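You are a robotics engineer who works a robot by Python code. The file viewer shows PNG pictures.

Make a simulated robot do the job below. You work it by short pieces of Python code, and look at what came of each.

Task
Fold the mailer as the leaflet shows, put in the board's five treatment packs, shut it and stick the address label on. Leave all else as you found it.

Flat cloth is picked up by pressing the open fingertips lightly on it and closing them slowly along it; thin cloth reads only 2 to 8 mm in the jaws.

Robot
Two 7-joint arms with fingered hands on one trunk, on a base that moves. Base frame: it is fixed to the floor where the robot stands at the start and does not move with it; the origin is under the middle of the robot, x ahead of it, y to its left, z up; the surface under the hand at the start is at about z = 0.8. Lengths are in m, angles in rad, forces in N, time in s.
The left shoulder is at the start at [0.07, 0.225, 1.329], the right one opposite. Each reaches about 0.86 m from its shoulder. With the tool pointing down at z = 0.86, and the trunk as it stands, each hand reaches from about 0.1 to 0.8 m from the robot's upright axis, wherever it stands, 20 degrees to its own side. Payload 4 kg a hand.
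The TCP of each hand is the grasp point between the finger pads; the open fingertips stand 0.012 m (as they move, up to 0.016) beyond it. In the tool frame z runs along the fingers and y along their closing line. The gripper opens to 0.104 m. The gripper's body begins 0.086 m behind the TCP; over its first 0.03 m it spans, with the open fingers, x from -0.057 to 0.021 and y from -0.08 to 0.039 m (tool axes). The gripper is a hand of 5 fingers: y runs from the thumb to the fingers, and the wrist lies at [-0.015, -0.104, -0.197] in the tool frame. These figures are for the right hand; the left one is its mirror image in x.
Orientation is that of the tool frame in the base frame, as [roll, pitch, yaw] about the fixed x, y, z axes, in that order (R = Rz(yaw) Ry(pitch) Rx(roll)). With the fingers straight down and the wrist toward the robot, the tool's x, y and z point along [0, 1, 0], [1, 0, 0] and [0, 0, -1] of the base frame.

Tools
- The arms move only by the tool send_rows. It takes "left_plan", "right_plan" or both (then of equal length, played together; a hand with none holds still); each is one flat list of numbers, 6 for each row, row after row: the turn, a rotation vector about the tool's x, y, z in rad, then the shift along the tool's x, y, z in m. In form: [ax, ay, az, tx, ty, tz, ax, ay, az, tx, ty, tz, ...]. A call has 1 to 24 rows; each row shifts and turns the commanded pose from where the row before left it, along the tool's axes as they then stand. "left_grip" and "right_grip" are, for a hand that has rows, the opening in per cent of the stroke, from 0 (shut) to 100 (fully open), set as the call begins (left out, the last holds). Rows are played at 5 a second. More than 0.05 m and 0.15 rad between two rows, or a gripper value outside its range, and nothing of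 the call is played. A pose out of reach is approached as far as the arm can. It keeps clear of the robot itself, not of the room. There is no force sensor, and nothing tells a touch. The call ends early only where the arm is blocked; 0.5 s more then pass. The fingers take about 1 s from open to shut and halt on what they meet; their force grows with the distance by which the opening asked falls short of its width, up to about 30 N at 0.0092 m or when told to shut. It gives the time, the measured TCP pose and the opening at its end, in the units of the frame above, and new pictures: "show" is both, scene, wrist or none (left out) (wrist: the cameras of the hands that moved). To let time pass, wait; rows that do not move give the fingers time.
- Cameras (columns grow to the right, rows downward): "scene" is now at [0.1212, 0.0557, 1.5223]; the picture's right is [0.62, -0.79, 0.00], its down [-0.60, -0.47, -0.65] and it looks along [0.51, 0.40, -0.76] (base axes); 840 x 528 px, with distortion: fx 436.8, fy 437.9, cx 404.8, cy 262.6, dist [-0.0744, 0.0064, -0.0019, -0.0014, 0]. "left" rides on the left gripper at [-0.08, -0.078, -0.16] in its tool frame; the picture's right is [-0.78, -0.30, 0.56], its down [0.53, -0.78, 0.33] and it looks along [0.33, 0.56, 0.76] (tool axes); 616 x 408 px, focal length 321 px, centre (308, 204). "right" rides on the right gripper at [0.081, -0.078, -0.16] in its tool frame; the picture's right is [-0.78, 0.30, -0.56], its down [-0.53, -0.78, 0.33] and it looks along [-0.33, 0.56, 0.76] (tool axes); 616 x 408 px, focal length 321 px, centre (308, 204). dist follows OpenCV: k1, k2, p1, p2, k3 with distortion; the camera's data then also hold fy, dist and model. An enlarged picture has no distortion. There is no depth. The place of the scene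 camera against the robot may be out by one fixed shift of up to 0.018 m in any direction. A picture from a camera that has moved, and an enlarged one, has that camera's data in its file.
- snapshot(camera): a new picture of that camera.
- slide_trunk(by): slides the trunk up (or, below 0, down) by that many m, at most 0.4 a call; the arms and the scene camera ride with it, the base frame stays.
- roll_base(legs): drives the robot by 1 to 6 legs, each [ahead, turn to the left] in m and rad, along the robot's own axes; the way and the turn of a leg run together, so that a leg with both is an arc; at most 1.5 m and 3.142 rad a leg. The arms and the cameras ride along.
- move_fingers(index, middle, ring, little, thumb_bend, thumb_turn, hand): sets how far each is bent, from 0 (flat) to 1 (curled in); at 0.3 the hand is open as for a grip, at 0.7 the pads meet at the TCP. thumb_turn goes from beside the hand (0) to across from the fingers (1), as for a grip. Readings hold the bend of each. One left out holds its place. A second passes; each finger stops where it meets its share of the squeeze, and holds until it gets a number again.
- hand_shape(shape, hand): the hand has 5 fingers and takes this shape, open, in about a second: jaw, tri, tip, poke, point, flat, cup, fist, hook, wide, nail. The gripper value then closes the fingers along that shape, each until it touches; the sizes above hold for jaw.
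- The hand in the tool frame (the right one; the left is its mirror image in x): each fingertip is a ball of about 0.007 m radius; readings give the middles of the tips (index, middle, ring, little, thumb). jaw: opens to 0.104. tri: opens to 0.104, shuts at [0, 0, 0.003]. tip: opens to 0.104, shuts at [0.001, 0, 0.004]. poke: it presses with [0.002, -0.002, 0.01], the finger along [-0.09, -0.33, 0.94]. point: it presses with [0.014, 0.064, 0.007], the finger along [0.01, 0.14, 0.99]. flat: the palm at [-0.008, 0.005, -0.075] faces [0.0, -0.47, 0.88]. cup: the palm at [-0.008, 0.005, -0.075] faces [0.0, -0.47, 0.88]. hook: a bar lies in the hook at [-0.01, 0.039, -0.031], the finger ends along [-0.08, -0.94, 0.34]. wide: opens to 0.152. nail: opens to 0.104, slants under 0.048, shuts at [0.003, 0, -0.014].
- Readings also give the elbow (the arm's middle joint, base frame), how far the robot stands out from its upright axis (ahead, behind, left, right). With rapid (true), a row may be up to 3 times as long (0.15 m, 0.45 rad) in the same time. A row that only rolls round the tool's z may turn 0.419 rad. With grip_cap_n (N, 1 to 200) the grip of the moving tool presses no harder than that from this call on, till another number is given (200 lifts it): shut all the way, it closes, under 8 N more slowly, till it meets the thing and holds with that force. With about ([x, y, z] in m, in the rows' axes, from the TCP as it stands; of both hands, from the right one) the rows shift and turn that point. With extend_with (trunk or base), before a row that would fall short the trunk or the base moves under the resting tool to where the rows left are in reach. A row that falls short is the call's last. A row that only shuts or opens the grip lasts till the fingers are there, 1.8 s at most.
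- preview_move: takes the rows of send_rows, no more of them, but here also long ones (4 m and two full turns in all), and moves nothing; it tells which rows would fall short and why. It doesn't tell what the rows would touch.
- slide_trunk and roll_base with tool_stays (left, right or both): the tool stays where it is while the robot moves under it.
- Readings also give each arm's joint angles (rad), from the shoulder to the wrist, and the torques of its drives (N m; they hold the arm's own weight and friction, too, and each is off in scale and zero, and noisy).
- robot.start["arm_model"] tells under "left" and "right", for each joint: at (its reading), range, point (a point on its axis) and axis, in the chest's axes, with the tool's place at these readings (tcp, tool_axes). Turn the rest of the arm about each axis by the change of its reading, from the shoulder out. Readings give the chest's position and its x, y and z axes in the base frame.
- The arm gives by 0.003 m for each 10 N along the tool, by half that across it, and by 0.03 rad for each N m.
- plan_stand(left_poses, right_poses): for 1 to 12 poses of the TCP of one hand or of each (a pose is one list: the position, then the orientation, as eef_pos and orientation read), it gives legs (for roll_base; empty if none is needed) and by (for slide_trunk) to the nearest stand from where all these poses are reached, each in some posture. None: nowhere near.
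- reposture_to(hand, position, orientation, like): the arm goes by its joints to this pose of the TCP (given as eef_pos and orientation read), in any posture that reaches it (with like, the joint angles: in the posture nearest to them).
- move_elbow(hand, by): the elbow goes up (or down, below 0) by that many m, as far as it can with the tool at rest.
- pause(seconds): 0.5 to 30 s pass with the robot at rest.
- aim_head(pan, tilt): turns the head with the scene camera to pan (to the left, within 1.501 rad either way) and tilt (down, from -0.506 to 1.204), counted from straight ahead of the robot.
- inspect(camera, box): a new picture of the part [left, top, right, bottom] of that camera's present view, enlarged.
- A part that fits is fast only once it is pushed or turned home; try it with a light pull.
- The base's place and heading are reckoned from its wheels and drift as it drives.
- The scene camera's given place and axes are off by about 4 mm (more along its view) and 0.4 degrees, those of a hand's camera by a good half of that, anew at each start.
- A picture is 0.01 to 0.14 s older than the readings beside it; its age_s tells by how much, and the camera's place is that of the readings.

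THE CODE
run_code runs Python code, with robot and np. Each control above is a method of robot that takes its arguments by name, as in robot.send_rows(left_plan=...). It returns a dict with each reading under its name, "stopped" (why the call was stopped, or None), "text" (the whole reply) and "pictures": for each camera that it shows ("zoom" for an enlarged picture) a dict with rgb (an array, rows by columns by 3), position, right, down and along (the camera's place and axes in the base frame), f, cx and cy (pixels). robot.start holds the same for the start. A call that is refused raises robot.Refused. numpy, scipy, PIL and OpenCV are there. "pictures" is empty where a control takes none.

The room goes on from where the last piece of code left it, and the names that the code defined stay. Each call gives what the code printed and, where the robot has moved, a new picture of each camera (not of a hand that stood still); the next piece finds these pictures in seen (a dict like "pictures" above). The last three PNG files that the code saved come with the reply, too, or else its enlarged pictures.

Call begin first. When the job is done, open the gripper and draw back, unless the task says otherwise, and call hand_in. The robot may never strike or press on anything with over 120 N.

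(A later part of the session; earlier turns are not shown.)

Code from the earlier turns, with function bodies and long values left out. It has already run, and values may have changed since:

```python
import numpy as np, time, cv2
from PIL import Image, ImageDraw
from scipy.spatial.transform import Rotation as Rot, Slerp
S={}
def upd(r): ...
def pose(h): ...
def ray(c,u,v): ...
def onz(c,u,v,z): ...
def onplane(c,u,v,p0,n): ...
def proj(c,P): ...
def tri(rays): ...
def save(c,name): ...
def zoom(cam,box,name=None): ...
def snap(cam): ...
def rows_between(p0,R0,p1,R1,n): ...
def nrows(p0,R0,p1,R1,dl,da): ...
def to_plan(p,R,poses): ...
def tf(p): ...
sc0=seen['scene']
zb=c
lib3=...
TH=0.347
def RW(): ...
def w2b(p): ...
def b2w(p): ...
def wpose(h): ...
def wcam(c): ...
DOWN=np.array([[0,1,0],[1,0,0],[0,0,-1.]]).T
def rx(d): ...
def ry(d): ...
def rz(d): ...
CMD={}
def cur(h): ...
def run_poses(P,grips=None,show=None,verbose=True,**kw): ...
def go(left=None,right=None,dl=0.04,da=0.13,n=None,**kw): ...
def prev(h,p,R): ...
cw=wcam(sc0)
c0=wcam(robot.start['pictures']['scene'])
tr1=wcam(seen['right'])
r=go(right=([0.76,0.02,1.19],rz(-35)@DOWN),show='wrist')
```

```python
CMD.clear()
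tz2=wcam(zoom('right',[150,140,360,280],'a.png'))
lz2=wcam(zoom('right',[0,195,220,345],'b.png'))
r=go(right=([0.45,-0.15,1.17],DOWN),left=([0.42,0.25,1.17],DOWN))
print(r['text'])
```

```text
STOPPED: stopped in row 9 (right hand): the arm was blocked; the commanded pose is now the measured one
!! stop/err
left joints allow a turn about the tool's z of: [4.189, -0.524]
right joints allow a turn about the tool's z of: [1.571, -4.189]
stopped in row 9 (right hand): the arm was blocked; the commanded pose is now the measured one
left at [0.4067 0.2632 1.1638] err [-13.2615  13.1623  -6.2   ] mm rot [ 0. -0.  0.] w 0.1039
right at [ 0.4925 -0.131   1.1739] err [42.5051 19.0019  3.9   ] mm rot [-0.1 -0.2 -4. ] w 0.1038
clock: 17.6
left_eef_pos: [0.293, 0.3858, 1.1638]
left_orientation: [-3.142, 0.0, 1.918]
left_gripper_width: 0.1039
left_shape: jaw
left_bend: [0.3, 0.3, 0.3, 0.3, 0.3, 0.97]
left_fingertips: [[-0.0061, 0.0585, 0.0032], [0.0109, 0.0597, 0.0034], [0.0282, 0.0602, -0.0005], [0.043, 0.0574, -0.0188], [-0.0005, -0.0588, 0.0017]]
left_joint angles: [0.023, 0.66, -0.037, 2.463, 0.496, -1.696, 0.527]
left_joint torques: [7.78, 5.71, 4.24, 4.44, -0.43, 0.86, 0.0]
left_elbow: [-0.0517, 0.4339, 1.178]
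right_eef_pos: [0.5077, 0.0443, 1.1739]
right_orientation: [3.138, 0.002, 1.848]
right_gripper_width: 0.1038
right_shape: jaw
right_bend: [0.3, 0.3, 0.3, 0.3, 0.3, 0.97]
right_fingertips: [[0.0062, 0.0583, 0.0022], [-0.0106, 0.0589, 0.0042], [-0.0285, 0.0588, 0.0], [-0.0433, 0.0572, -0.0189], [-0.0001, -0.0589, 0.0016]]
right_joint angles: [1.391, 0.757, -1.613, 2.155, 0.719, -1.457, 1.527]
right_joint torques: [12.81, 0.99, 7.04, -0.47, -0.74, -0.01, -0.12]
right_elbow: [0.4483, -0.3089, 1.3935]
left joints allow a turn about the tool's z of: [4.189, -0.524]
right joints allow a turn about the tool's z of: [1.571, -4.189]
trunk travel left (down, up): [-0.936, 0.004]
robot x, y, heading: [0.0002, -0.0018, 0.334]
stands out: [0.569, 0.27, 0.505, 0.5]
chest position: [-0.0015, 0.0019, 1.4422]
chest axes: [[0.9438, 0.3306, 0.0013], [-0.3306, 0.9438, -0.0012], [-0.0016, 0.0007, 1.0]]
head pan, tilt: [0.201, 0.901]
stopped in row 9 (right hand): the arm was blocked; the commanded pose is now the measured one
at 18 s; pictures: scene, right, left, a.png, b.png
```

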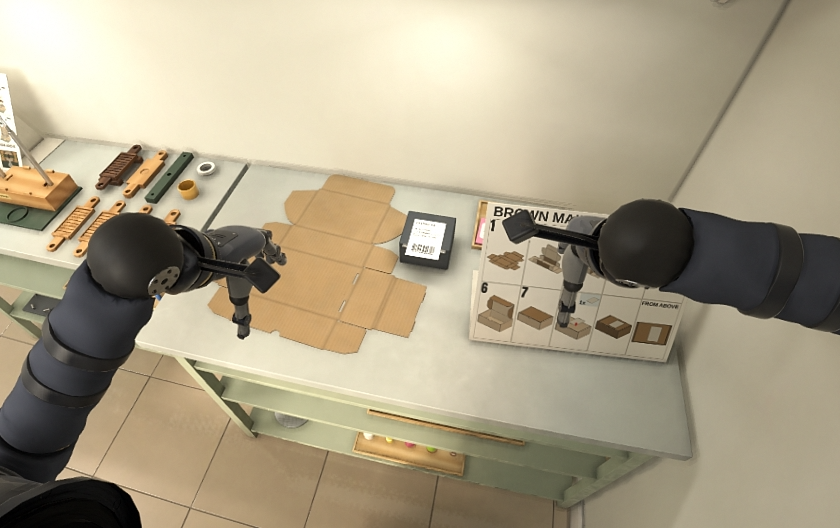

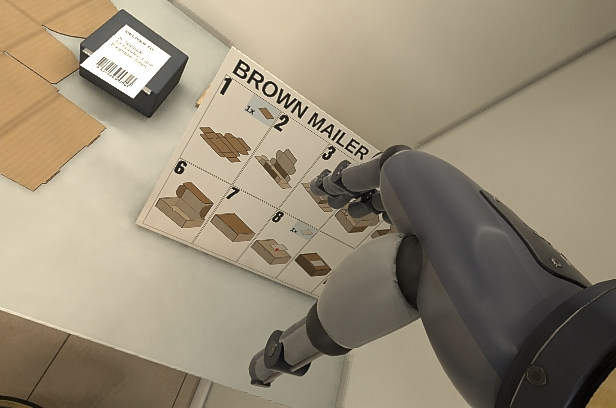

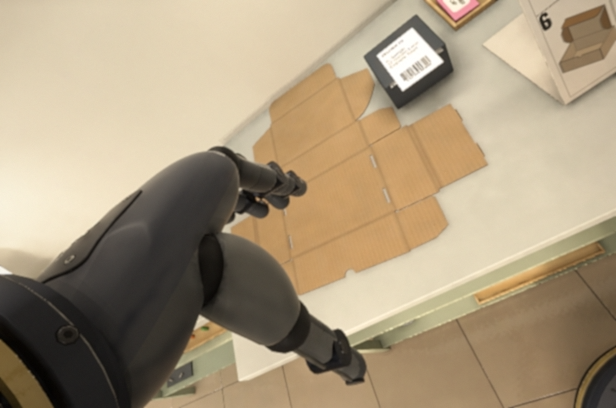

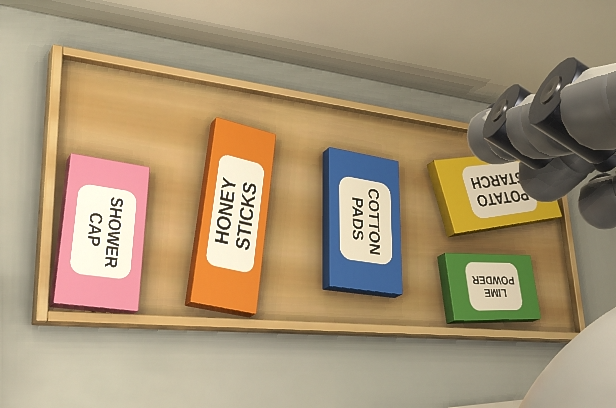

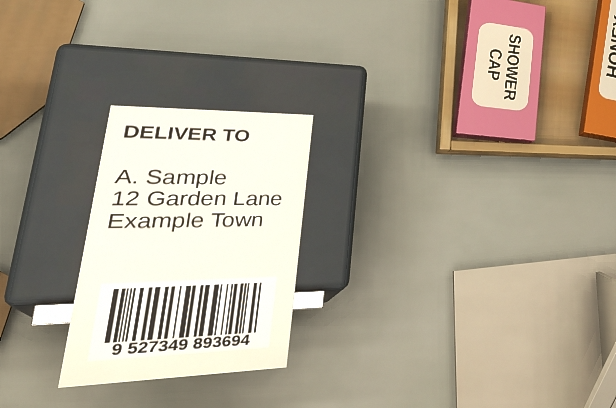

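```python
CMD.clear()
lib4=r'''
def ortho(c,a0,a1,l0,l1,z,res=0.001,grid=0.05,name=None):
    na=int(round((a1-a0)/res)); nl=int(round((l1-l0)/res))
    aa=a1-(np.arange(na)+.5)*res; ll=l1-(np.arange(nl)+.5)*res
    Aa,Ll=np.meshgrid(aa,ll,indexing='ij')
    P=np.stack([Aa.ravel(),Ll.ravel(),np.full(Aa.size,z)],1)
    uv=proj(c,P).astype(np.float32)
    img=cv2.remap(c['rgb'],uv[:,0].reshape(na,nl),uv[:,1].reshape(na,nl),cv2.INTER_CUBIC)
    im=Image.fromarray(img); d=ImageDraw.Draw(im,'RGBA')
    if grid:
        for a in np.arange(np.ceil(a0/grid)*grid,a1,grid):
            y=(a1-a)/res; d.line([(0,y),(nl,y)],fill=(0,0,255,70)); d.text((2,y+1),'%.3f'%a,fill=(0,0,255,255))
        for l in np.arange(np.ceil(l0/grid)*grid,l1,grid):
            x=(l1-l)/res; d.line([(x,0),(x,na)],fill=(0,0,255,70)); d.text((x+2,1),'%.3f'%l,fill=(0,0,255,255))
    if name: im.save(name)
    return np.array(im)
def mark(c,pts,name=None,lines=None,col=(255,0,0),scale=1):
    im=Image.fromarray(c['rgb'])
    if scale!=1: im=im.resize((int(im.width*scale),int(im.height*scale)),Image.BICUBIC)
    d=ImageDraw.Draw(im)
    if pts is not None and len(pts):
        for u,v in (proj(c,pts)+.5)*scale-.5: d.ellipse([u-2,v-2,u+2,v+2],outline=col)
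    for ln in (lines or []):
        d.line([tuple(x) for x in (proj(c,ln)+.5)*scale-.5],fill=col)
    if name: im.save(name)
    return im
'''
open('lib4.py','w').write(lib4); exec(lib4)
ortho(wcam(zb),0.4,1.1,-0.05,0.7,0.802,res=0.0008,name='a.png')
ortho(wcam(sc0),0.3,1.15,-0.55,0.8,0.80,res=0.0012,grid=0.1,name='b.png')
r=upd(robot.roll_base(legs=[[0,0.35]])); print(S['robot x, y, heading'],b2w(S['right_elbow']))
```

```text
[0.0033, 0.0012, 0.684] [ 0.4472 -0.3094  1.3954]
at 20 s; pictures: scene, right, left, a.png, b.png
```

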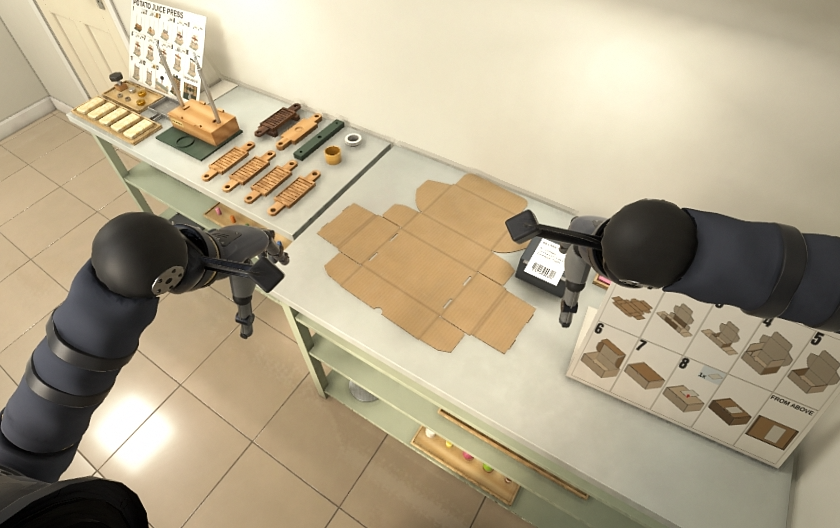

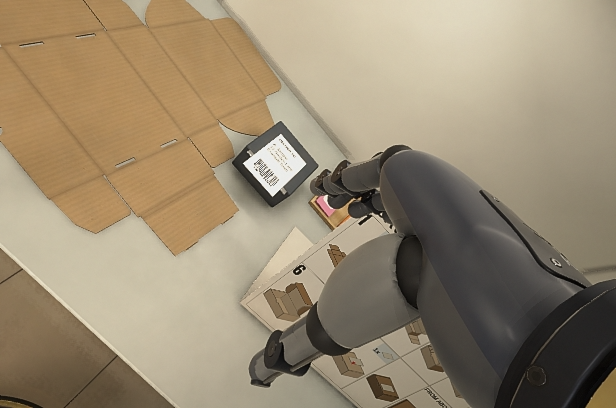

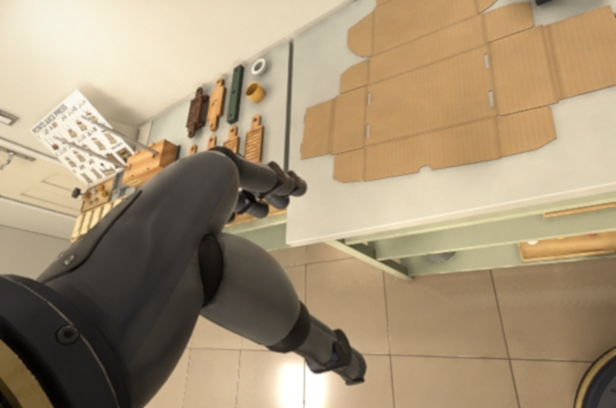

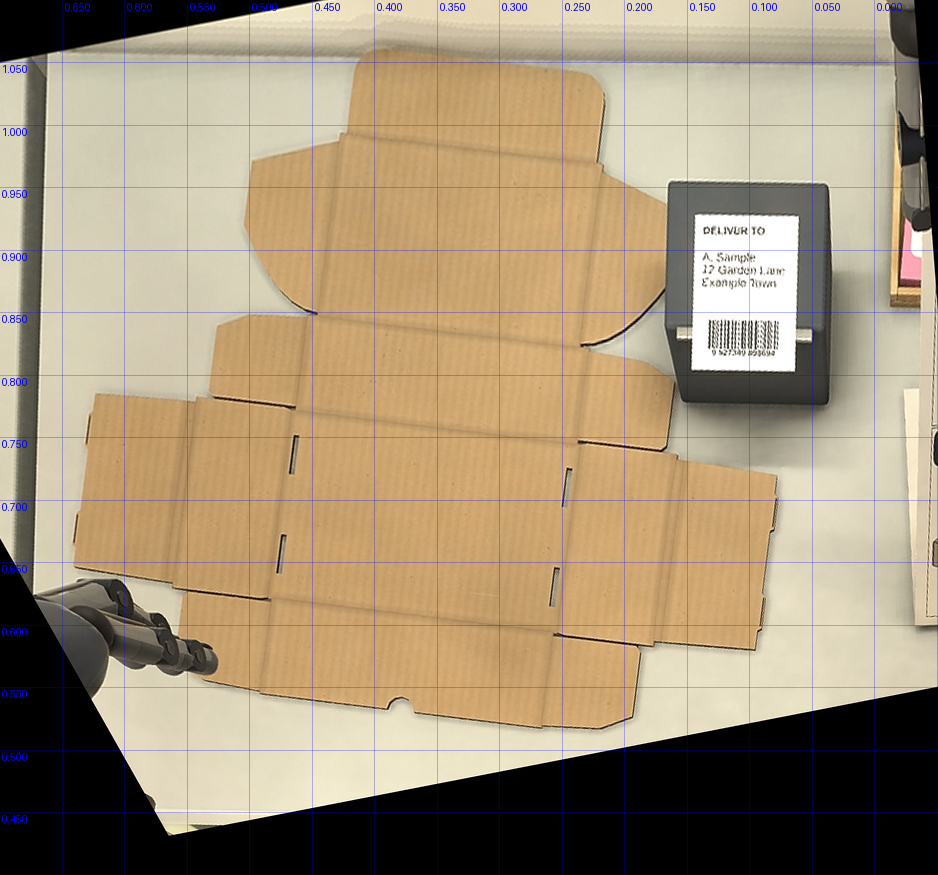

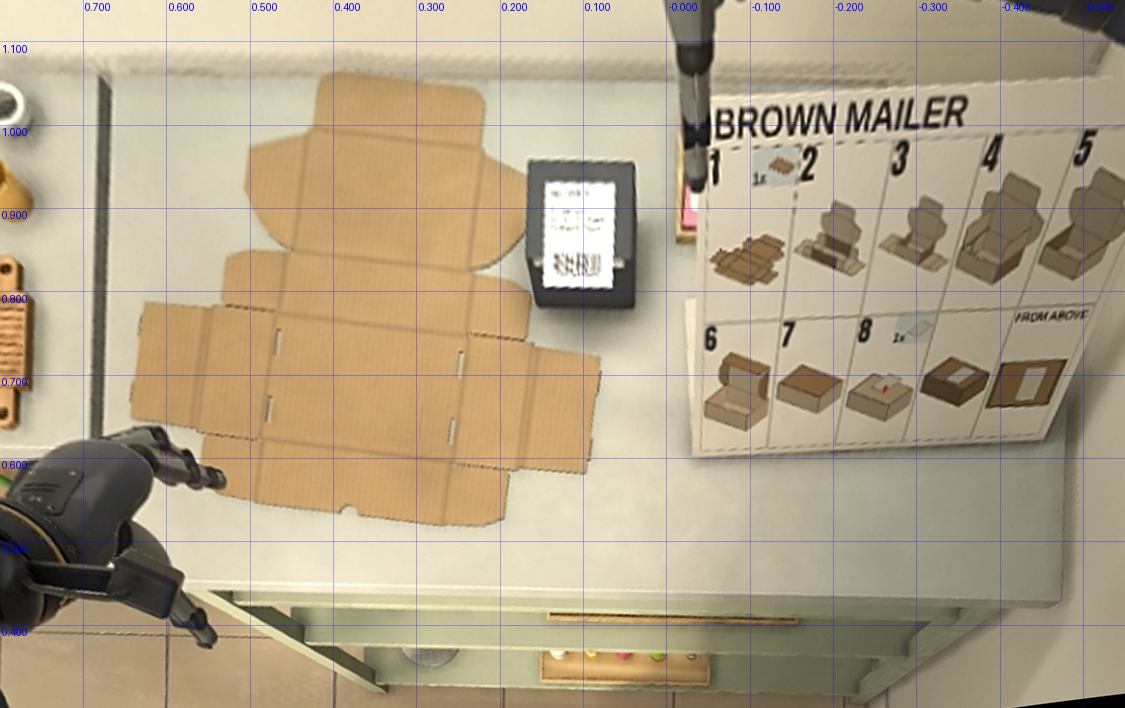

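```python
def drive_to(a,l,hd):
    x,y,h=S['robot x, y, heading']; t=w2b([a,l,0]); d=t[:2]-[x,y]
    ang=np.arctan2(d[1],d[0]); dist=np.linalg.norm(d)
    wrap=lambda v:(v+np.pi)%(2*np.pi)-np.pi
    if abs(wrap(ang-h))>np.pi/2+0.2: ang=wrap(ang+np.pi); dist=-dist
    return [[0,float(wrap(ang-h))],[float(dist),0],[0,float(wrap(TH+hd-ang))]]
legs=drive_to(0.10,0.38,0.0); print(legs)
r=upd(robot.roll_base(legs=legs)); CMD.clear(); print(S['robot x, y, heading'], b2w(S['robot x, y, heading'][:2]+[0]), r['stopped'])
r=upd(robot.aim_head(pan=0.0,tilt=0.95))
```

```text
[[0, 0.9851302478859516], [0.3920527042149216, 0], [0, -1.3221302478859513]]
[-0.0284, 0.3909, 0.359] [0.1062 0.3773 0.    ] None
at 29 s; pictures: scene, right, left
```

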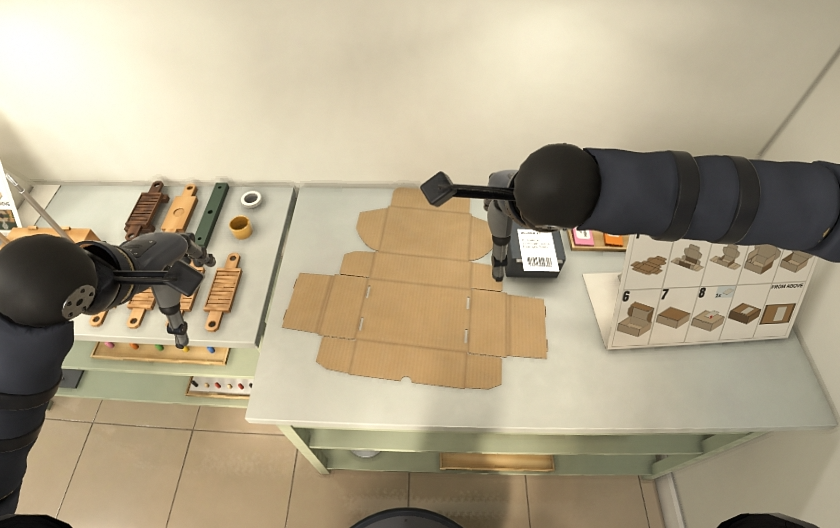

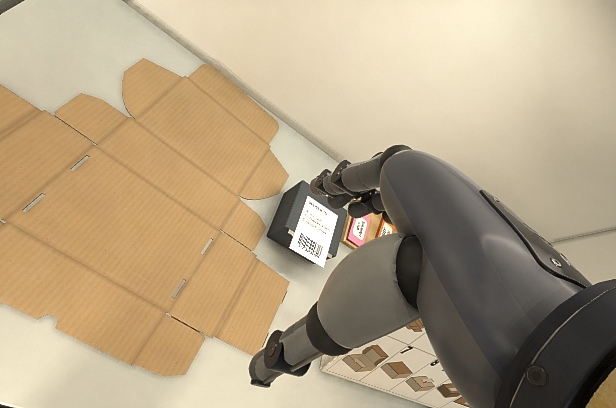

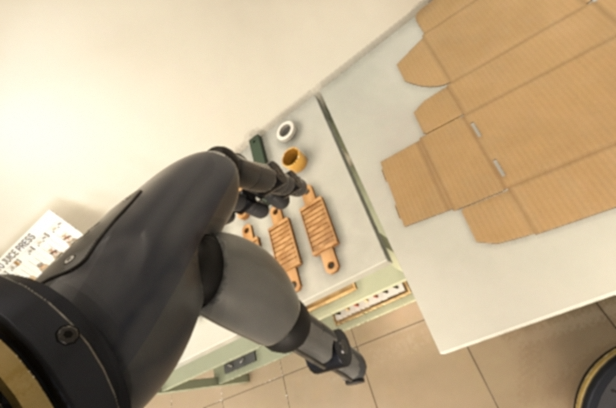

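```python
sc=wcam(seen['scene']); rc=wcam(seen['right']); lc=wcam(seen['left'])
zs=wcam(zoom('scene',[270,230,570,410],'a.png'))
zr=wcam(zoom('right',[90,230,330,390],'b.png'))
zl=wcam(zoom('left',[370,80,616,250],'c.png'))
print(sc['position'],rc['position'],lc['position'])
```

```text
[0.2378 0.3803 1.6261] [0.5236 0.3435 1.3319] [0.4315 0.5681 1.323 ]
at 29 s; pictures: a.png, b.png, c.png
```

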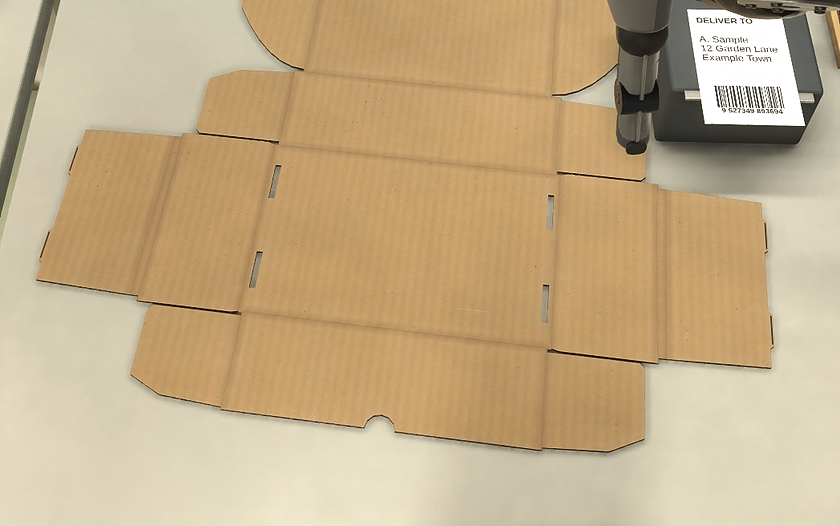

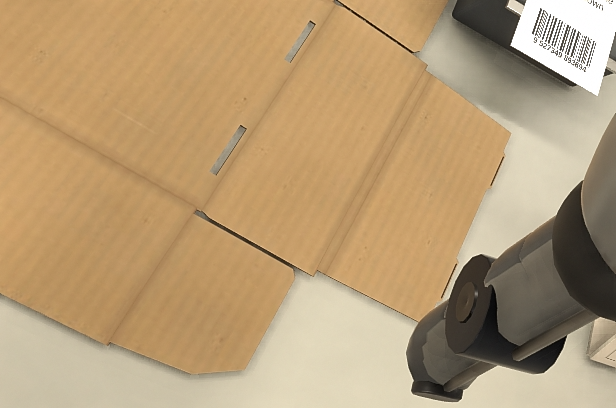

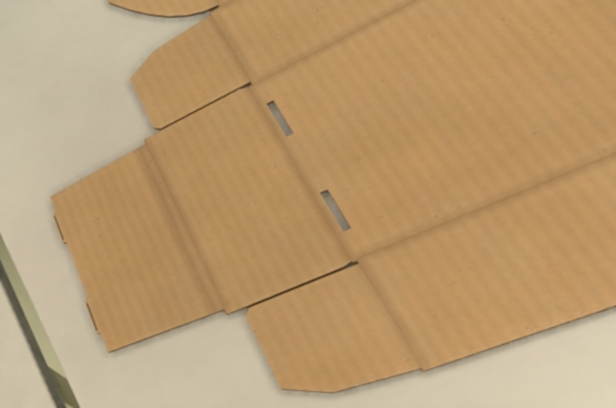

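```python
for n,a,b in [('RF slot near',(544,322),(214,173)),('RF slot far',(546,285),(243,127)),('RR near',(549,228),(288,61)),('RR far',(551,195),(313,23)),('front R corner',(541,450),(107,345)),('ear1',(645,438),(243,370)),('ear2',(609,452),(195,374)),('ear3',(644,365),(294,268)),('inner corner',(761,203),(511,133)),('outer wall corner',(657,363),(313,276))]:
    print(n,*tri([ray(zs,*a),ray(zr,*b)]))
for n,a,b in [('LF near',(252,287),(347,229)),('LF far',(259,252),(324,191)),('LR near',(273,197),(290,134)),('LR far',(278,166),(271,102)),('front L',(222,409),(424,370)),('ear1',(131,375),(282,389)),('ear2',(161,395),(335,391)),('in1',(86,130),(52,196)),('in2',(37,280),(109,351))]:
    print(n,*tri([ray(zs,*a),ray(zl,*b)]))
```

```text
RF slot near [0.6195 0.2616 0.8167] [0.00012443740836601123, 0.00012443740836591858]
RF slot far [0.6494 0.2584 0.817 ] [0.0004283883437522608, 0.0004283883437521321]
RR near [0.696  0.2529 0.8209] [5.7767445761800306e-05, 5.776744576186166e-05]
RR far [0.7261 0.2491 0.8199] [9.798795200617076e-05, 9.798795200623473e-05]
front R corner [0.5243 0.2702 0.8153] [0.0001890694677924897, 0.00018906946779250765]
ear1 [0.5326 0.199  0.8173] [0.0010942001949996358, 0.0010942001949996265]
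ear2 [0.524  0.2228 0.814 ] [0.0002915229204711218, 0.0002915229204711454]
ear3 [0.5898 0.1919 0.8086] [0.0016534704546658267, 0.0016534704546657326]
inner corner [0.7224 0.0853 0.8161] [0.0009068619581357027, 0.0009068619581354747]
outer wall corner [0.5882 0.183  0.8169] [0.00038591504814779475, 0.0003859150481477852]
LF near [0.6519 0.4804 0.7984] [0.002372170819184776, 0.0023721708191845464]
LF far [0.6821 0.4768 0.7989] [0.0020199179873531463, 0.0020199179873531103]
LR near [0.7353 0.4694 0.7932] [0.0020667782899017185, 0.0020667782899015104]
LR far [0.7622 0.4665 0.7982] [0.0016803821224503689, 0.0016803821224502039]
front L [0.5545 0.4956 0.7988] [0.0029151901975503027, 0.0029151901975504766]
ear1 [0.5811 0.5648 0.7956] [0.00265206216163991, 0.002652062161639859]
ear2 [0.5654 0.5406 0.7977] [0.002500698729112104, 0.002500698729112186]
in1 [0.8018 0.6309 0.791 ] [0.0007228200304360786, 0.0007228200304361129]
in2 [0.663  0.6498 0.7857] [0.001803925865908459, 0.0018039258659082052]
at 29 s; pictures: none, as the robot has not moved
```

```python
lib5=r'''
CAMT={'right':dict(p=np.array([0.081,-0.078,-0.16]),along=np.array([-0.33,0.56,0.76])),'left':dict(p=np.array([-0.08,-0.078,-0.16]),along=np.array([0.33,0.56,0.76]))}
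def slot_px(c):
    rgb=c['rgb'].astype(float); rgb=cv2.GaussianBlur(rgb,(0,0),1.0)
    sat=(rgb[...,0]-rgb[...,2])/(rgb[...,0]+1)
    ref=np.median(sat); lum=rgb[...,0]; lref=np.median(lum)
    m=((sat<ref*0.68)|(lum<0.62*lref)).astype(np.uint8)
    n,lab,st,cen=cv2.connectedComponentsWithStats(m)
    return n,lab,st,cen
def find_slot(cam,c0,P,half=22):
    u,v=proj(c0,P)[0]; H,Wd=c0['rgb'].shape[:2]
    hw=half*Wd/H
    if u<hw+1 or v<half+1 or u>Wd-hw-1 or v>H-half-1: return None
    z=wcam(zoom(cam,[u-hw,v-half,u+hw,v+half]))
    n,lab,st,cen=slot_px(z); uu=proj(z,P)[0]
    best=None
    for i in range(1,n):
        x,y,w,h,a=st[i]
        if a<150 or x==0 or y==0 or x+w>=z['rgb'].shape[1] or y+h>=z['rgb'].shape[0]: continue
        d=np.linalg.norm(cen[i]-uu)
        if best is None or d<best[0]: best=(d,cen[i],a)
    if best is None: return None
    return z,best[1],best[2]
'''
open('lib5.py','w').write(lib5); exec(lib5)
SL=np.array([[0.640,0.258,0.805],[0.718,0.249,0.805],[0.664,0.476,0.805],[0.743,0.467,0.805]])
OBS=[]
def collect(cam):
    c0=wcam(snap(cam)); tiles=[]
    for i,P in enumerate(SL):
        f=find_slot(cam,c0,P,half=34 if cam!='scene' else 30)
        if f is None: continue
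        z,uv,a=f
        hit=onz(z,*uv,0.805)
        if np.linalg.norm(hit-P)>0.025: continue
        OBS.append(dict(cam=cam,i=i,z={k:v for k,v in z.items() if k!='rgb'},uv=uv,pose=wpose(cam) if cam!='scene' else None,head=S['head pan, tilt'],chest=S['chest position'],tag=S['clock']))
        im=cv2.circle(z['rgb'].copy(),(int(uv[0]),int(uv[1])),4,(255,0,0),-1); tiles.append(cv2.resize(im,(200,130)))
        print(cam,i,hit,a)
    return tiles
T=collect('right')+collect('left')+collect('scene')
r=upd(robot.slide_trunk(by=-0.16)); CMD.clear()
T+=collect('right')+collect('left')+collect('scene')
def sheet(T,name,cols=5):
    T=list(T)
    while len(T)%cols: T.append(np.zeros_like(T[0]))
    save(np.vstack([np.hstack(T[i:i+cols]) for i in range(0,len(T),cols)]),name)
sheet(T,'a.png')
print(wpose('left')[0],wpose('right')[0])
```

```text
right 0 [0.6365 0.2587 0.805 ] 2341
right 1 [0.7164 0.249  0.805 ] 1735
right 3 [0.7439 0.4695 0.805 ] 2652
left 2 [0.6615 0.4807 0.805 ] 2133
left 3 [0.741  0.4707 0.805 ] 1677
scene 0 [0.6403 0.2581 0.805 ] 2220
scene 1 [0.7196 0.2486 0.805 ] 1940
scene 2 [0.666  0.4773 0.805 ] 2175
scene 3 [0.7452 0.4677 0.805 ] 1902
right 0 [0.6362 0.2574 0.805 ] 3904
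right 1 [0.7161 0.2477 0.805 ] 2737
right 3 [0.7431 0.4681 0.805 ] 4460
left 2 [0.6597 0.4816 0.805 ] 3679
left 3 [0.7387 0.4718 0.805 ] 2696
scene 0 [0.6395 0.2597 0.805 ] 2954
scene 1 [0.7188 0.2499 0.805 ] 2492
scene 2 [0.6651 0.4782 0.805 ] 2766
scene 3 [0.744  0.4685 0.805 ] 2345
[0.5067 0.6514 1.0037] [0.6    0.2601 1.0143]
at 32 s; pictures: scene, right, left, a.png
```

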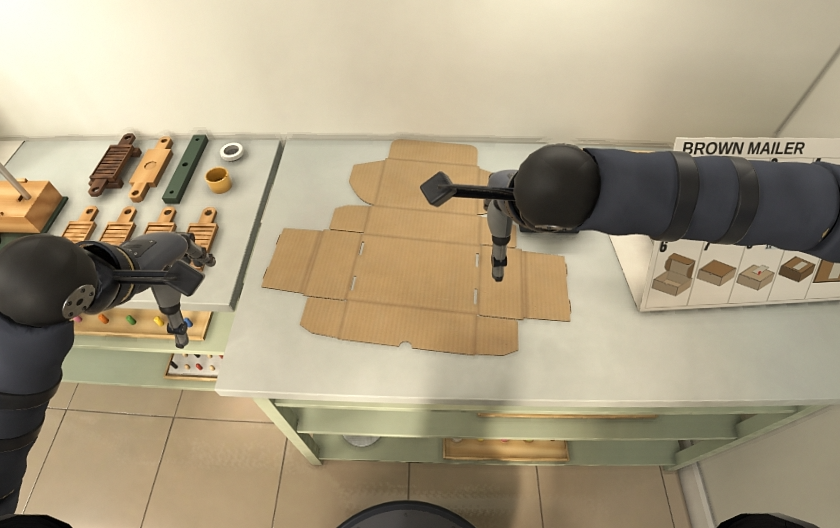

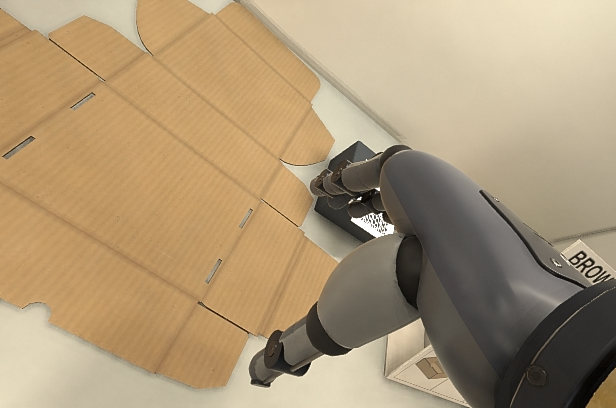

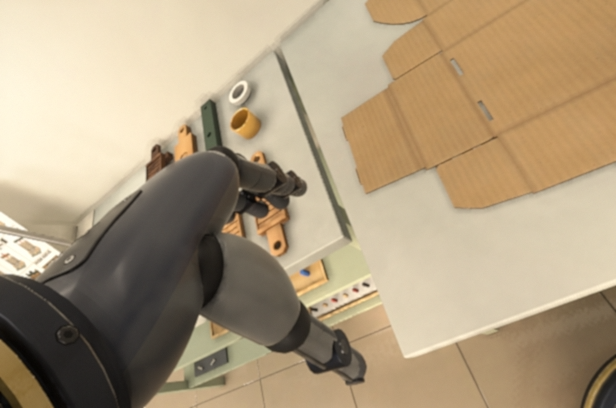

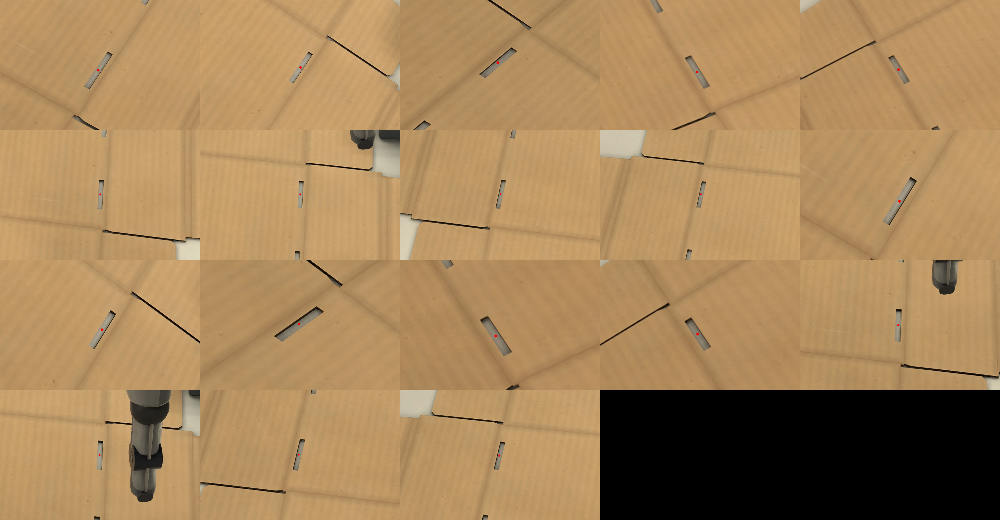

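```python
def ok(h,p,R):
    t=prev(h,p,R); return t.startswith('every row'), t
T=[]
views=[([0.62,0.27,1.0],rz(35)@DOWN),([0.66,0.28,0.98],rz(70)@DOWN),([0.60,0.33,0.95],rz(10)@ry(-25)@DOWN),([0.62,0.33,0.97],rz(-35)@DOWN),([0.68,0.30,1.02],rz(10)@ry(15)@DOWN),([0.62,0.20,1.02],rz(20)@DOWN)]
for p,R in views:
    o,t=ok('right',p,R)
    if not o: print('skip',p,t); continue
    r=go(right=(p,R)); 
    if r['stopped']: break
    print('elbow',b2w(S['right_elbow']))
    T+=collect('right')
sheet(T,'a.png')
```

```text
right at [0.6192 0.2685 1.0012] err [-0.7748 -1.4804  1.2   ] mm rot [-0.2 -0.1 -0.3] w 0.1038
elbow [ 0.4051 -0.0783  1.2469]
right 0 [0.6341 0.2583 0.805 ] 4301
right 1 [0.7135 0.2486 0.805 ] 2872
right 2 [0.6614 0.4776 0.805 ] 3521
right 3 [0.7409 0.4679 0.805 ] 2415
right at [0.6585 0.2789 0.9788] err [-1.5097 -1.1159 -1.2   ] mm rot [ 0.  -0.1 -0.1] w 0.1038
elbow [ 0.4318 -0.053   1.2334]
right 0 [0.6362 0.2579 0.805 ] 6416
right 1 [0.716 0.248 0.805] 4574
right 2 [0.6637 0.479  0.805 ] 2573
right 3 [0.7436 0.4691 0.805 ] 1997
right at [0.5992 0.3282 0.9499] err [-0.7785 -1.8218 -0.1   ] mm rot [ 0.1 -0.1  0. ] w 0.1038
elbow [ 0.3811 -0.0255  1.0931]
right 1 [0.7148 0.2472 0.805 ] 2645
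right 2 [0.6622 0.4774 0.805 ] 5944
right 3 [0.7425 0.4677 0.805 ] 3007
right at [0.6201 0.329  0.9698] err [ 0.0578 -0.9562 -0.2   ] mm rot [ 0.3 -0.   0. ] w 0.1038
elbow [0.4505 0.078  1.1112]
right 0 [0.635  0.2565 0.805 ] 3621
right 1 [0.7147 0.2466 0.805 ] 2927
right at [0.6801 0.2974 1.0188] err [ 0.0898 -2.5551 -1.2   ] mm rot [ 0.  -0.  -0.1] w 0.1038
elbow [0.4598 0.0248 1.1665]
right 0 [0.6373 0.2571 0.805 ] 3974
right 1 [0.7172 0.2473 0.805 ] 3086
right 2 [0.6643 0.4777 0.805 ] 6082
right 3 [0.7444 0.468  0.805 ] 4478
right at [0.6181 0.199  1.0195] err [-1.899  -1.0443 -0.5   ] mm rot [ 0.1 -0.5  0.1] w 0.1038
elbow [ 0.353  -0.1067  1.1681]
right 0 [0.6365 0.2571 0.805 ] 4264
right 1 [0.7164 0.2474 0.805 ] 2845
right 2 [0.6638 0.4779 0.805 ] 4690
right 3 [0.7439 0.4683 0.805 ] 3073
at 43 s; pictures: scene, right, a.png
```

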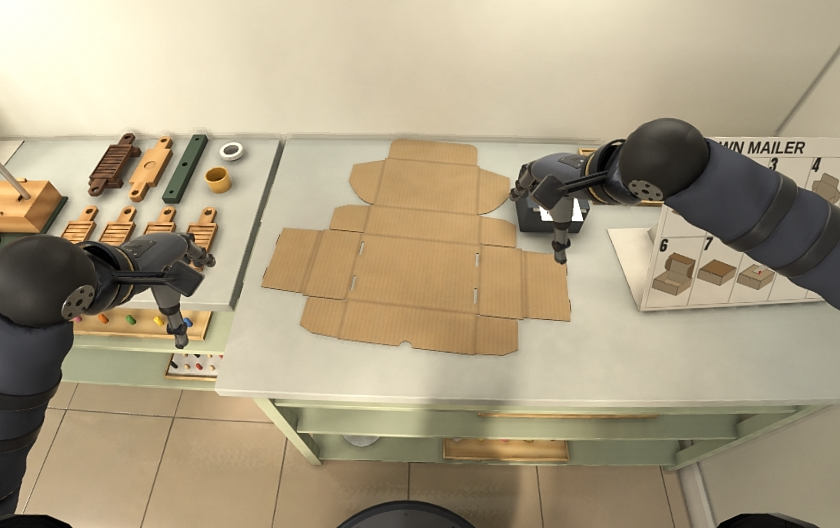

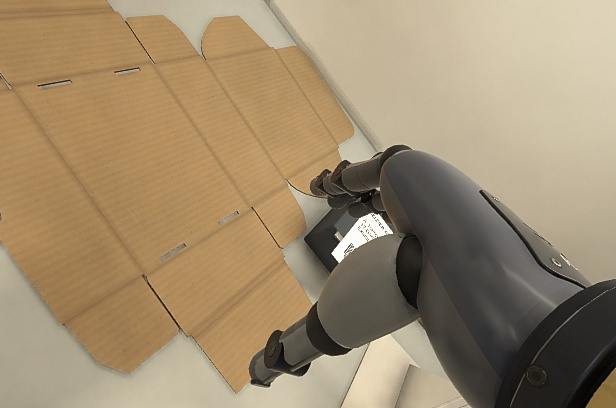

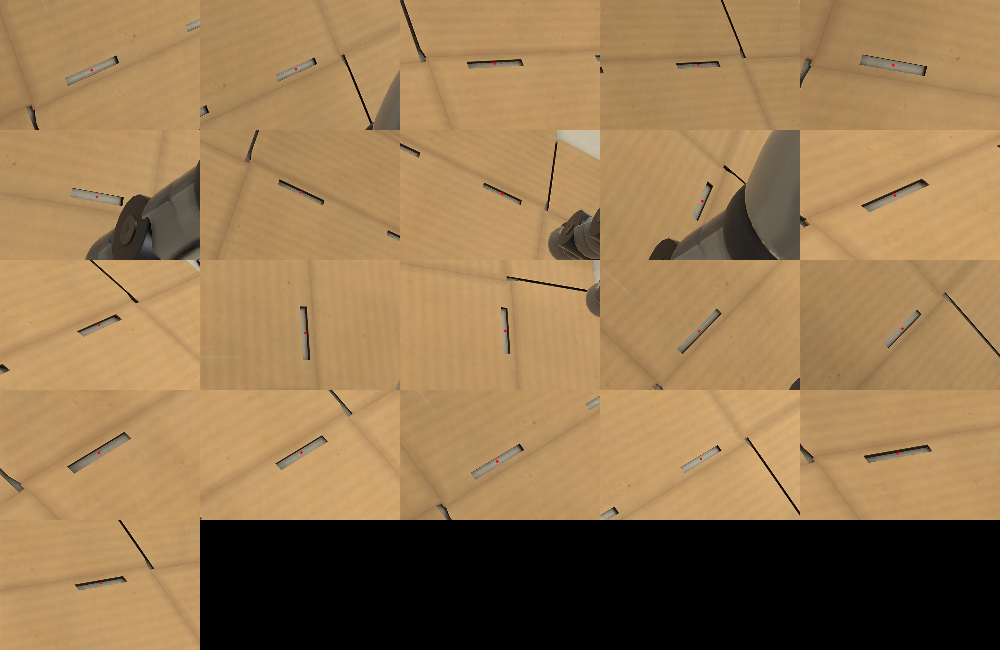

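```python
r=go(right=([0.55,0.10,1.02],rz(20)@DOWN))
T=[]
views=[([0.60,0.55,1.02],rz(-20)@DOWN),([0.62,0.47,1.0],rz(-40)@DOWN),([0.68,0.46,0.98],rz(-75)@DOWN),([0.60,0.40,0.95],rz(-10)@ry(-25)@DOWN),([0.62,0.42,0.97],rz(30)@DOWN),([0.68,0.43,1.02],rz(-15)@ry(15)@DOWN),([0.56,0.64,1.02],rz(-20)@DOWN)]
for p,R in views:
    o,t=ok('left',p,R)
    if not o: print('skip',p,t); continue
    r=go(left=(p,R),verbose=False); 
    if r['stopped']: break
    T+=collect('left')
for pan,tilt in [(0.4,0.95),(-0.4,0.95),(0,0.7),(0,1.15),(0,0.95)]:
    upd(robot.aim_head(pan=pan,tilt=tilt)); T+=collect('scene')
sheet(T,'a.png',7)
from scipy.optimize import least_squares
def corr(c,x):
    Rc=np.stack([c['right'],c['down'],c['along']],1)
    d=dict(c); R2=Rc@Rot.from_rotvec(x[3:6]).as_matrix()
    d['position']=np.array(c['position'])+Rc@x[:3]
    if len(x)>6: d['position']=d['position']+x[6:9]
    d['right'],d['down'],d['along']=R2.T
    return d
def unpack(x): return x[:12].reshape(4,3),{'right':x[12:18],'left':x[18:24],'scene':x[24:33]}
def res(x,pr=False):
    P,C=unpack(x); out=[]
    for o in OBS:
        p,d=ray(corr(o['z'],C[o['cam']]),*o['uv']); e=np.cross(P[o['i']]-p,d)*1000
        out+=list(e/0.6)
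        if pr: print(o['cam'],o['i'],np.linalg.norm(e).round(2),end='; ')
    for h in ('right','left'): out+=list(C[h][:3]/0.0025)+list(C[h][3:]/0.005)
    out+=list(C['scene'][:3]/0.005)+list(C['scene'][3:6]/0.007)+list(C['scene'][6:]/0.01)
    out+=list((P[:,2]-P[:,2].mean())/0.0003)
    return np.array(out)
x0=np.r_[SL.ravel(),np.zeros(21)]
sol=least_squares(res,x0,loss='soft_l1',x_scale=0.001); P,C=unpack(sol.x); print(P,C); res(sol.x,True)
```

```text
right at [0.5483 0.0979 1.0193] err [-1.7347 -2.1191 -0.7   ] mm rot [ 0.3 -0.2  0.1] w 0.1038
left 1 [0.7144 0.25   0.805 ] 3296
left 2 [0.6625 0.4798 0.805 ] 3257
left 3 [0.7421 0.4698 0.805 ] 2271
left 0 [0.6343 0.2593 0.805 ] 3658
left 1 [0.7134 0.2493 0.805 ] 2458
left 2 [0.6621 0.4775 0.805 ] 3581
left 3 [0.7412 0.4675 0.805 ] 2375
left 0 [0.6367 0.2586 0.805 ] 2779
left 1 [0.7159 0.2487 0.805 ] 2037
left 2 [0.6639 0.4773 0.805 ] 5847
left 3 [0.7431 0.4675 0.805 ] 3947
left 0 [0.6351 0.2597 0.805 ] 7476
left 1 [0.7145 0.2498 0.805 ] 3734
left 3 [0.7429 0.4687 0.805 ] 2084
left 2 [0.6628 0.4782 0.805 ] 3428
left 3 [0.742  0.4682 0.805 ] 2932
left 0 [0.6375 0.2602 0.805 ] 6145
left 1 [0.7169 0.2504 0.805 ] 4687
left 2 [0.6648 0.4793 0.805 ] 3457
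left 3 [0.7441 0.4694 0.805 ] 2779
left 2 [0.6611 0.4808 0.805 ] 3025
left 3 [0.7401 0.4709 0.805 ] 2092
scene 0 [0.6419 0.2604 0.805 ] 3439
scene 1 [0.7215 0.2507 0.805 ] 2861
scene 2 [0.6675 0.4797 0.805 ] 2818
scene 3 [0.7468 0.47   0.805 ] 2418
scene 0 [0.6373 0.2595 0.805 ] 2871
scene 1 [0.716  0.2499 0.805 ] 2443
scene 2 [0.663  0.4775 0.805 ] 3150
scene 3 [0.7415 0.4677 0.805 ] 2611
scene 0 [0.6407 0.2586 0.805 ] 3220
scene 1 [0.72   0.2488 0.805 ] 2624
scene 2 [0.667  0.4776 0.805 ] 3020
scene 3 [0.746  0.4676 0.805 ] 2484
scene 0 [0.6385 0.2608 0.805 ] 3011
scene 1 [0.7175 0.2513 0.805 ] 2605
scene 2 [0.6636 0.4792 0.805 ] 2871
scene 3 [0.7423 0.4695 0.805 ] 2495
scene 0 [0.6396 0.2598 0.805 ] 2955
scene 1 [0.7187 0.2501 0.805 ] 2524
scene 2 [0.6652 0.4783 0.805 ] 2769
scene 3 [0.744  0.4686 0.805 ] 2345
[[0.6352 0.2571 0.8015]
 [0.7156 0.2472 0.8015]
 [0.6622 0.4788 0.8013]
 [0.7426 0.469  0.8014]] {'right': array([-0.0042, -0.0005, -0.0007, -0.0033,  0.0059, -0.0043]), 'left': array([ 0.0016,  0.0004, -0.0032, -0.0019, -0.0017, -0.0047]), 'scene': array([ 0.0013,  0.0007, -0.0041,  0.0031, -0.0058,  0.0046, -0.0088, -0.0046,  0.002 ])}
right 0 0.77; right 1 0.8; right 3 0.23; left 2 0.26; left 3 0.23; scene 0 0.16; scene 1 0.05; scene 2 0.11; scene 3 0.07; right 0 0.6; right 1 0.68; right 3 0.47; left 2 0.76; left 3 0.81; scene 0 0.15; scene 1 0.18; scene 2 0.07; scene 3 0.08; right 0 2.0; right 1 2.03; right 2 1.85; right 3 1.9; right 0 0.16; right 1 0.29; right 2 0.7; right 3 0.93; right 1 0.55; right 2 0.16; right 3 0.51; right 0 0.75; right 1 0.87; right 0 0.59; right 1 0.61; right 2 0.24; right 3 0.14; right 0 0.29; right 1 0.34; right 2 0.37; right 3 0.26; left 1 0.86; left 2 0.27; left 3 0.23; left 0 1.3; left 1 1.24; left 2 1.25; left 3 1.21; left 0 0.87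; left 1 0.82; left 2 0.25; left 3 0.27; left 0 0.23; left 1 0.28; left 3 0.53; left 2 0.64; left 3 0.62; left 0 0.93; left 1 1.21; left 2 1.09; left 3 1.31; left 2 0.53; left 3 0.58; scene 0 0.04; scene 1 0.02; scene 2 0.19; scene 3 0.1; scene 0 0.12; scene 1 0.14; scene 2 0.24; scene 3 0.1; scene 0 0.23; scene 1 0.18; scene 2 0.15; scene 3 0.24; scene 0 0.11; scene 1 0.23; scene 2 0.22; scene 3 0.13; scene 0 0.05; scene 1 0.16; scene 2 0.13; scene 3 0.05;
at 64 s; pictures: scene, right, left, a.png
```

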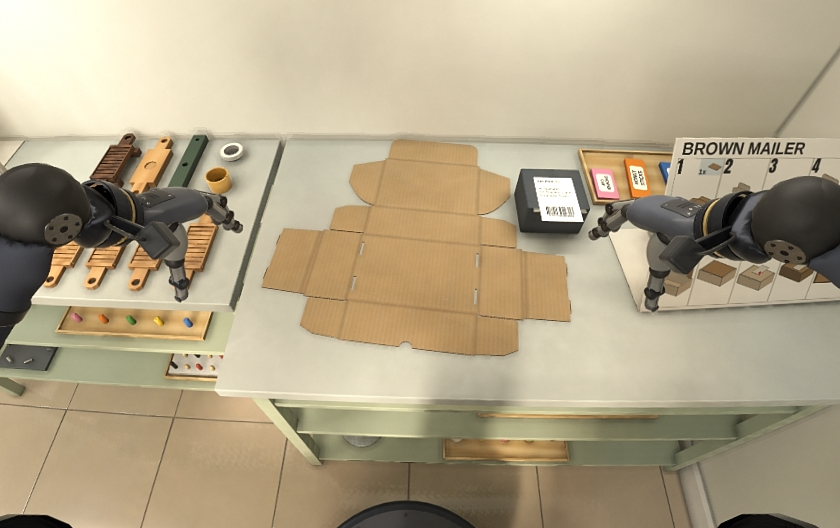

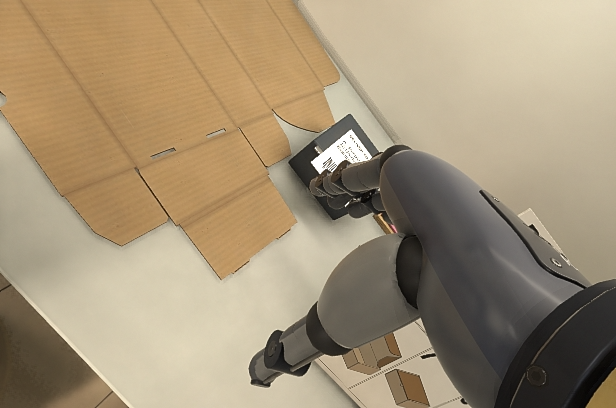

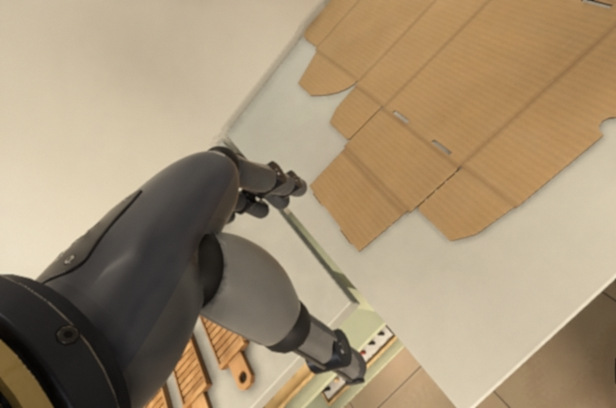

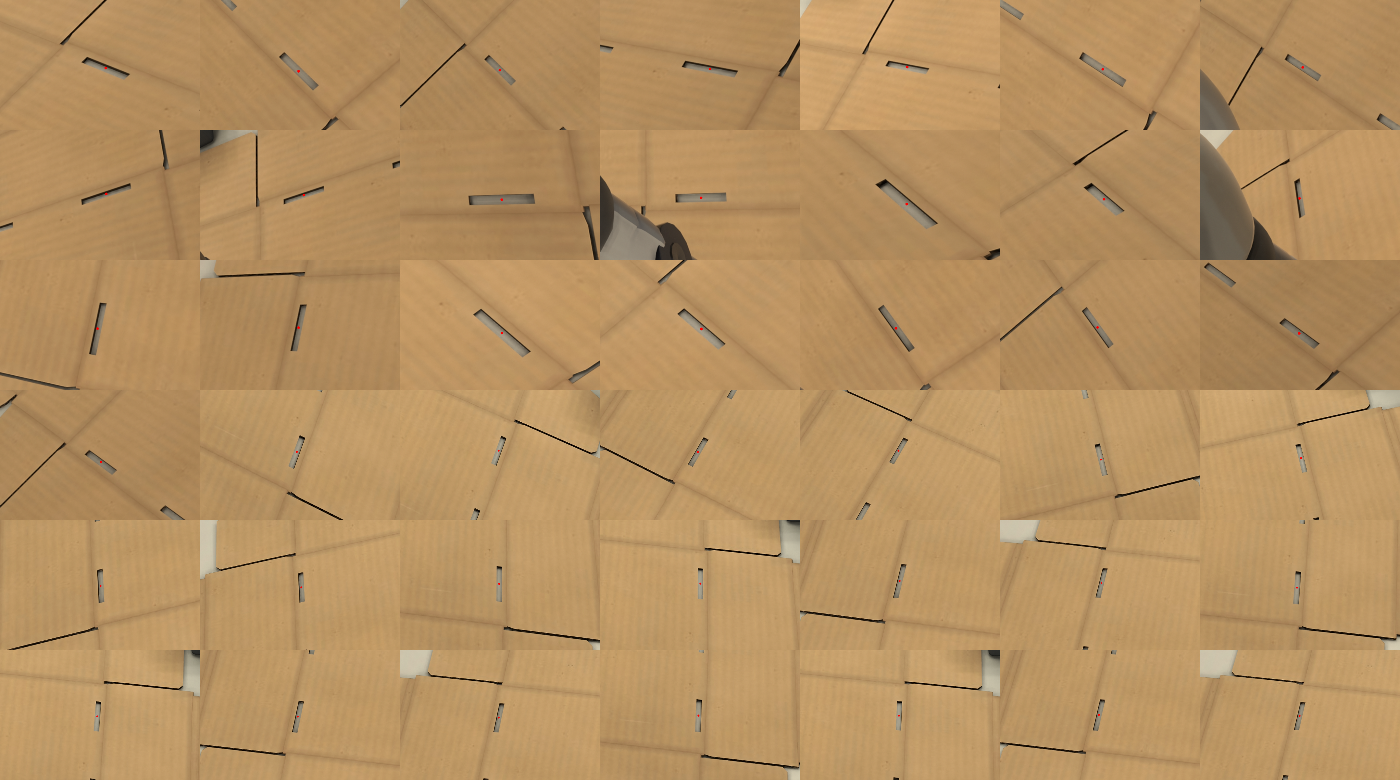

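```python
CAL={k:v.copy() for k,v in C.items()}; SL=P.copy()
lib6=r'''
def cc(c,cam): return corr(wcam(c),CAL[cam])
def pic(cam,name=None):
    c=cc(snap(cam),cam)
    if name: save(c,name)
    return c
def zm(cam,box,name=None):
    return cc(zoom(cam,box,name),cam)
def zat(cam,P,half,name=None,c0=None):
    c0=c0 or pic(cam); u,v=proj(c0,P)[0]; H,Wd=c0['rgb'].shape[:2]; hw=half*Wd/H
    u=np.clip(u,hw,Wd-hw); v=np.clip(v,half,H-half)
    return zm(cam,[u-hw,v-half,u+hw,v+half],name)
'''
open('lib6.py','w').write(lib6); exec(lib6)
ctr=SL.mean(0); ex=(SL[1]+SL[3]-SL[0]-SL[2]); ex[2]=0; ex/=np.linalg.norm(ex); ey=np.array([-ex[1],ex[0],0])
print(ctr,np.degrees(np.arctan2(ex[1],ex[0])), (SL-ctr)@ex,(SL-ctr)@ey)
zs=zm('scene',[250,130,590,365],'a.png')
zr=zm('right',[50,100,320,290],'b.png')
zl=zm('left',[290,70,560,260],'c.png')
```

```text
[0.6889 0.363  0.8014] -6.9532895745375605 [-0.0405  0.0405 -0.0405  0.0405] [-0.1117 -0.1117  0.1117  0.1117]
at 64 s; pictures: a.png, b.png, c.png
```

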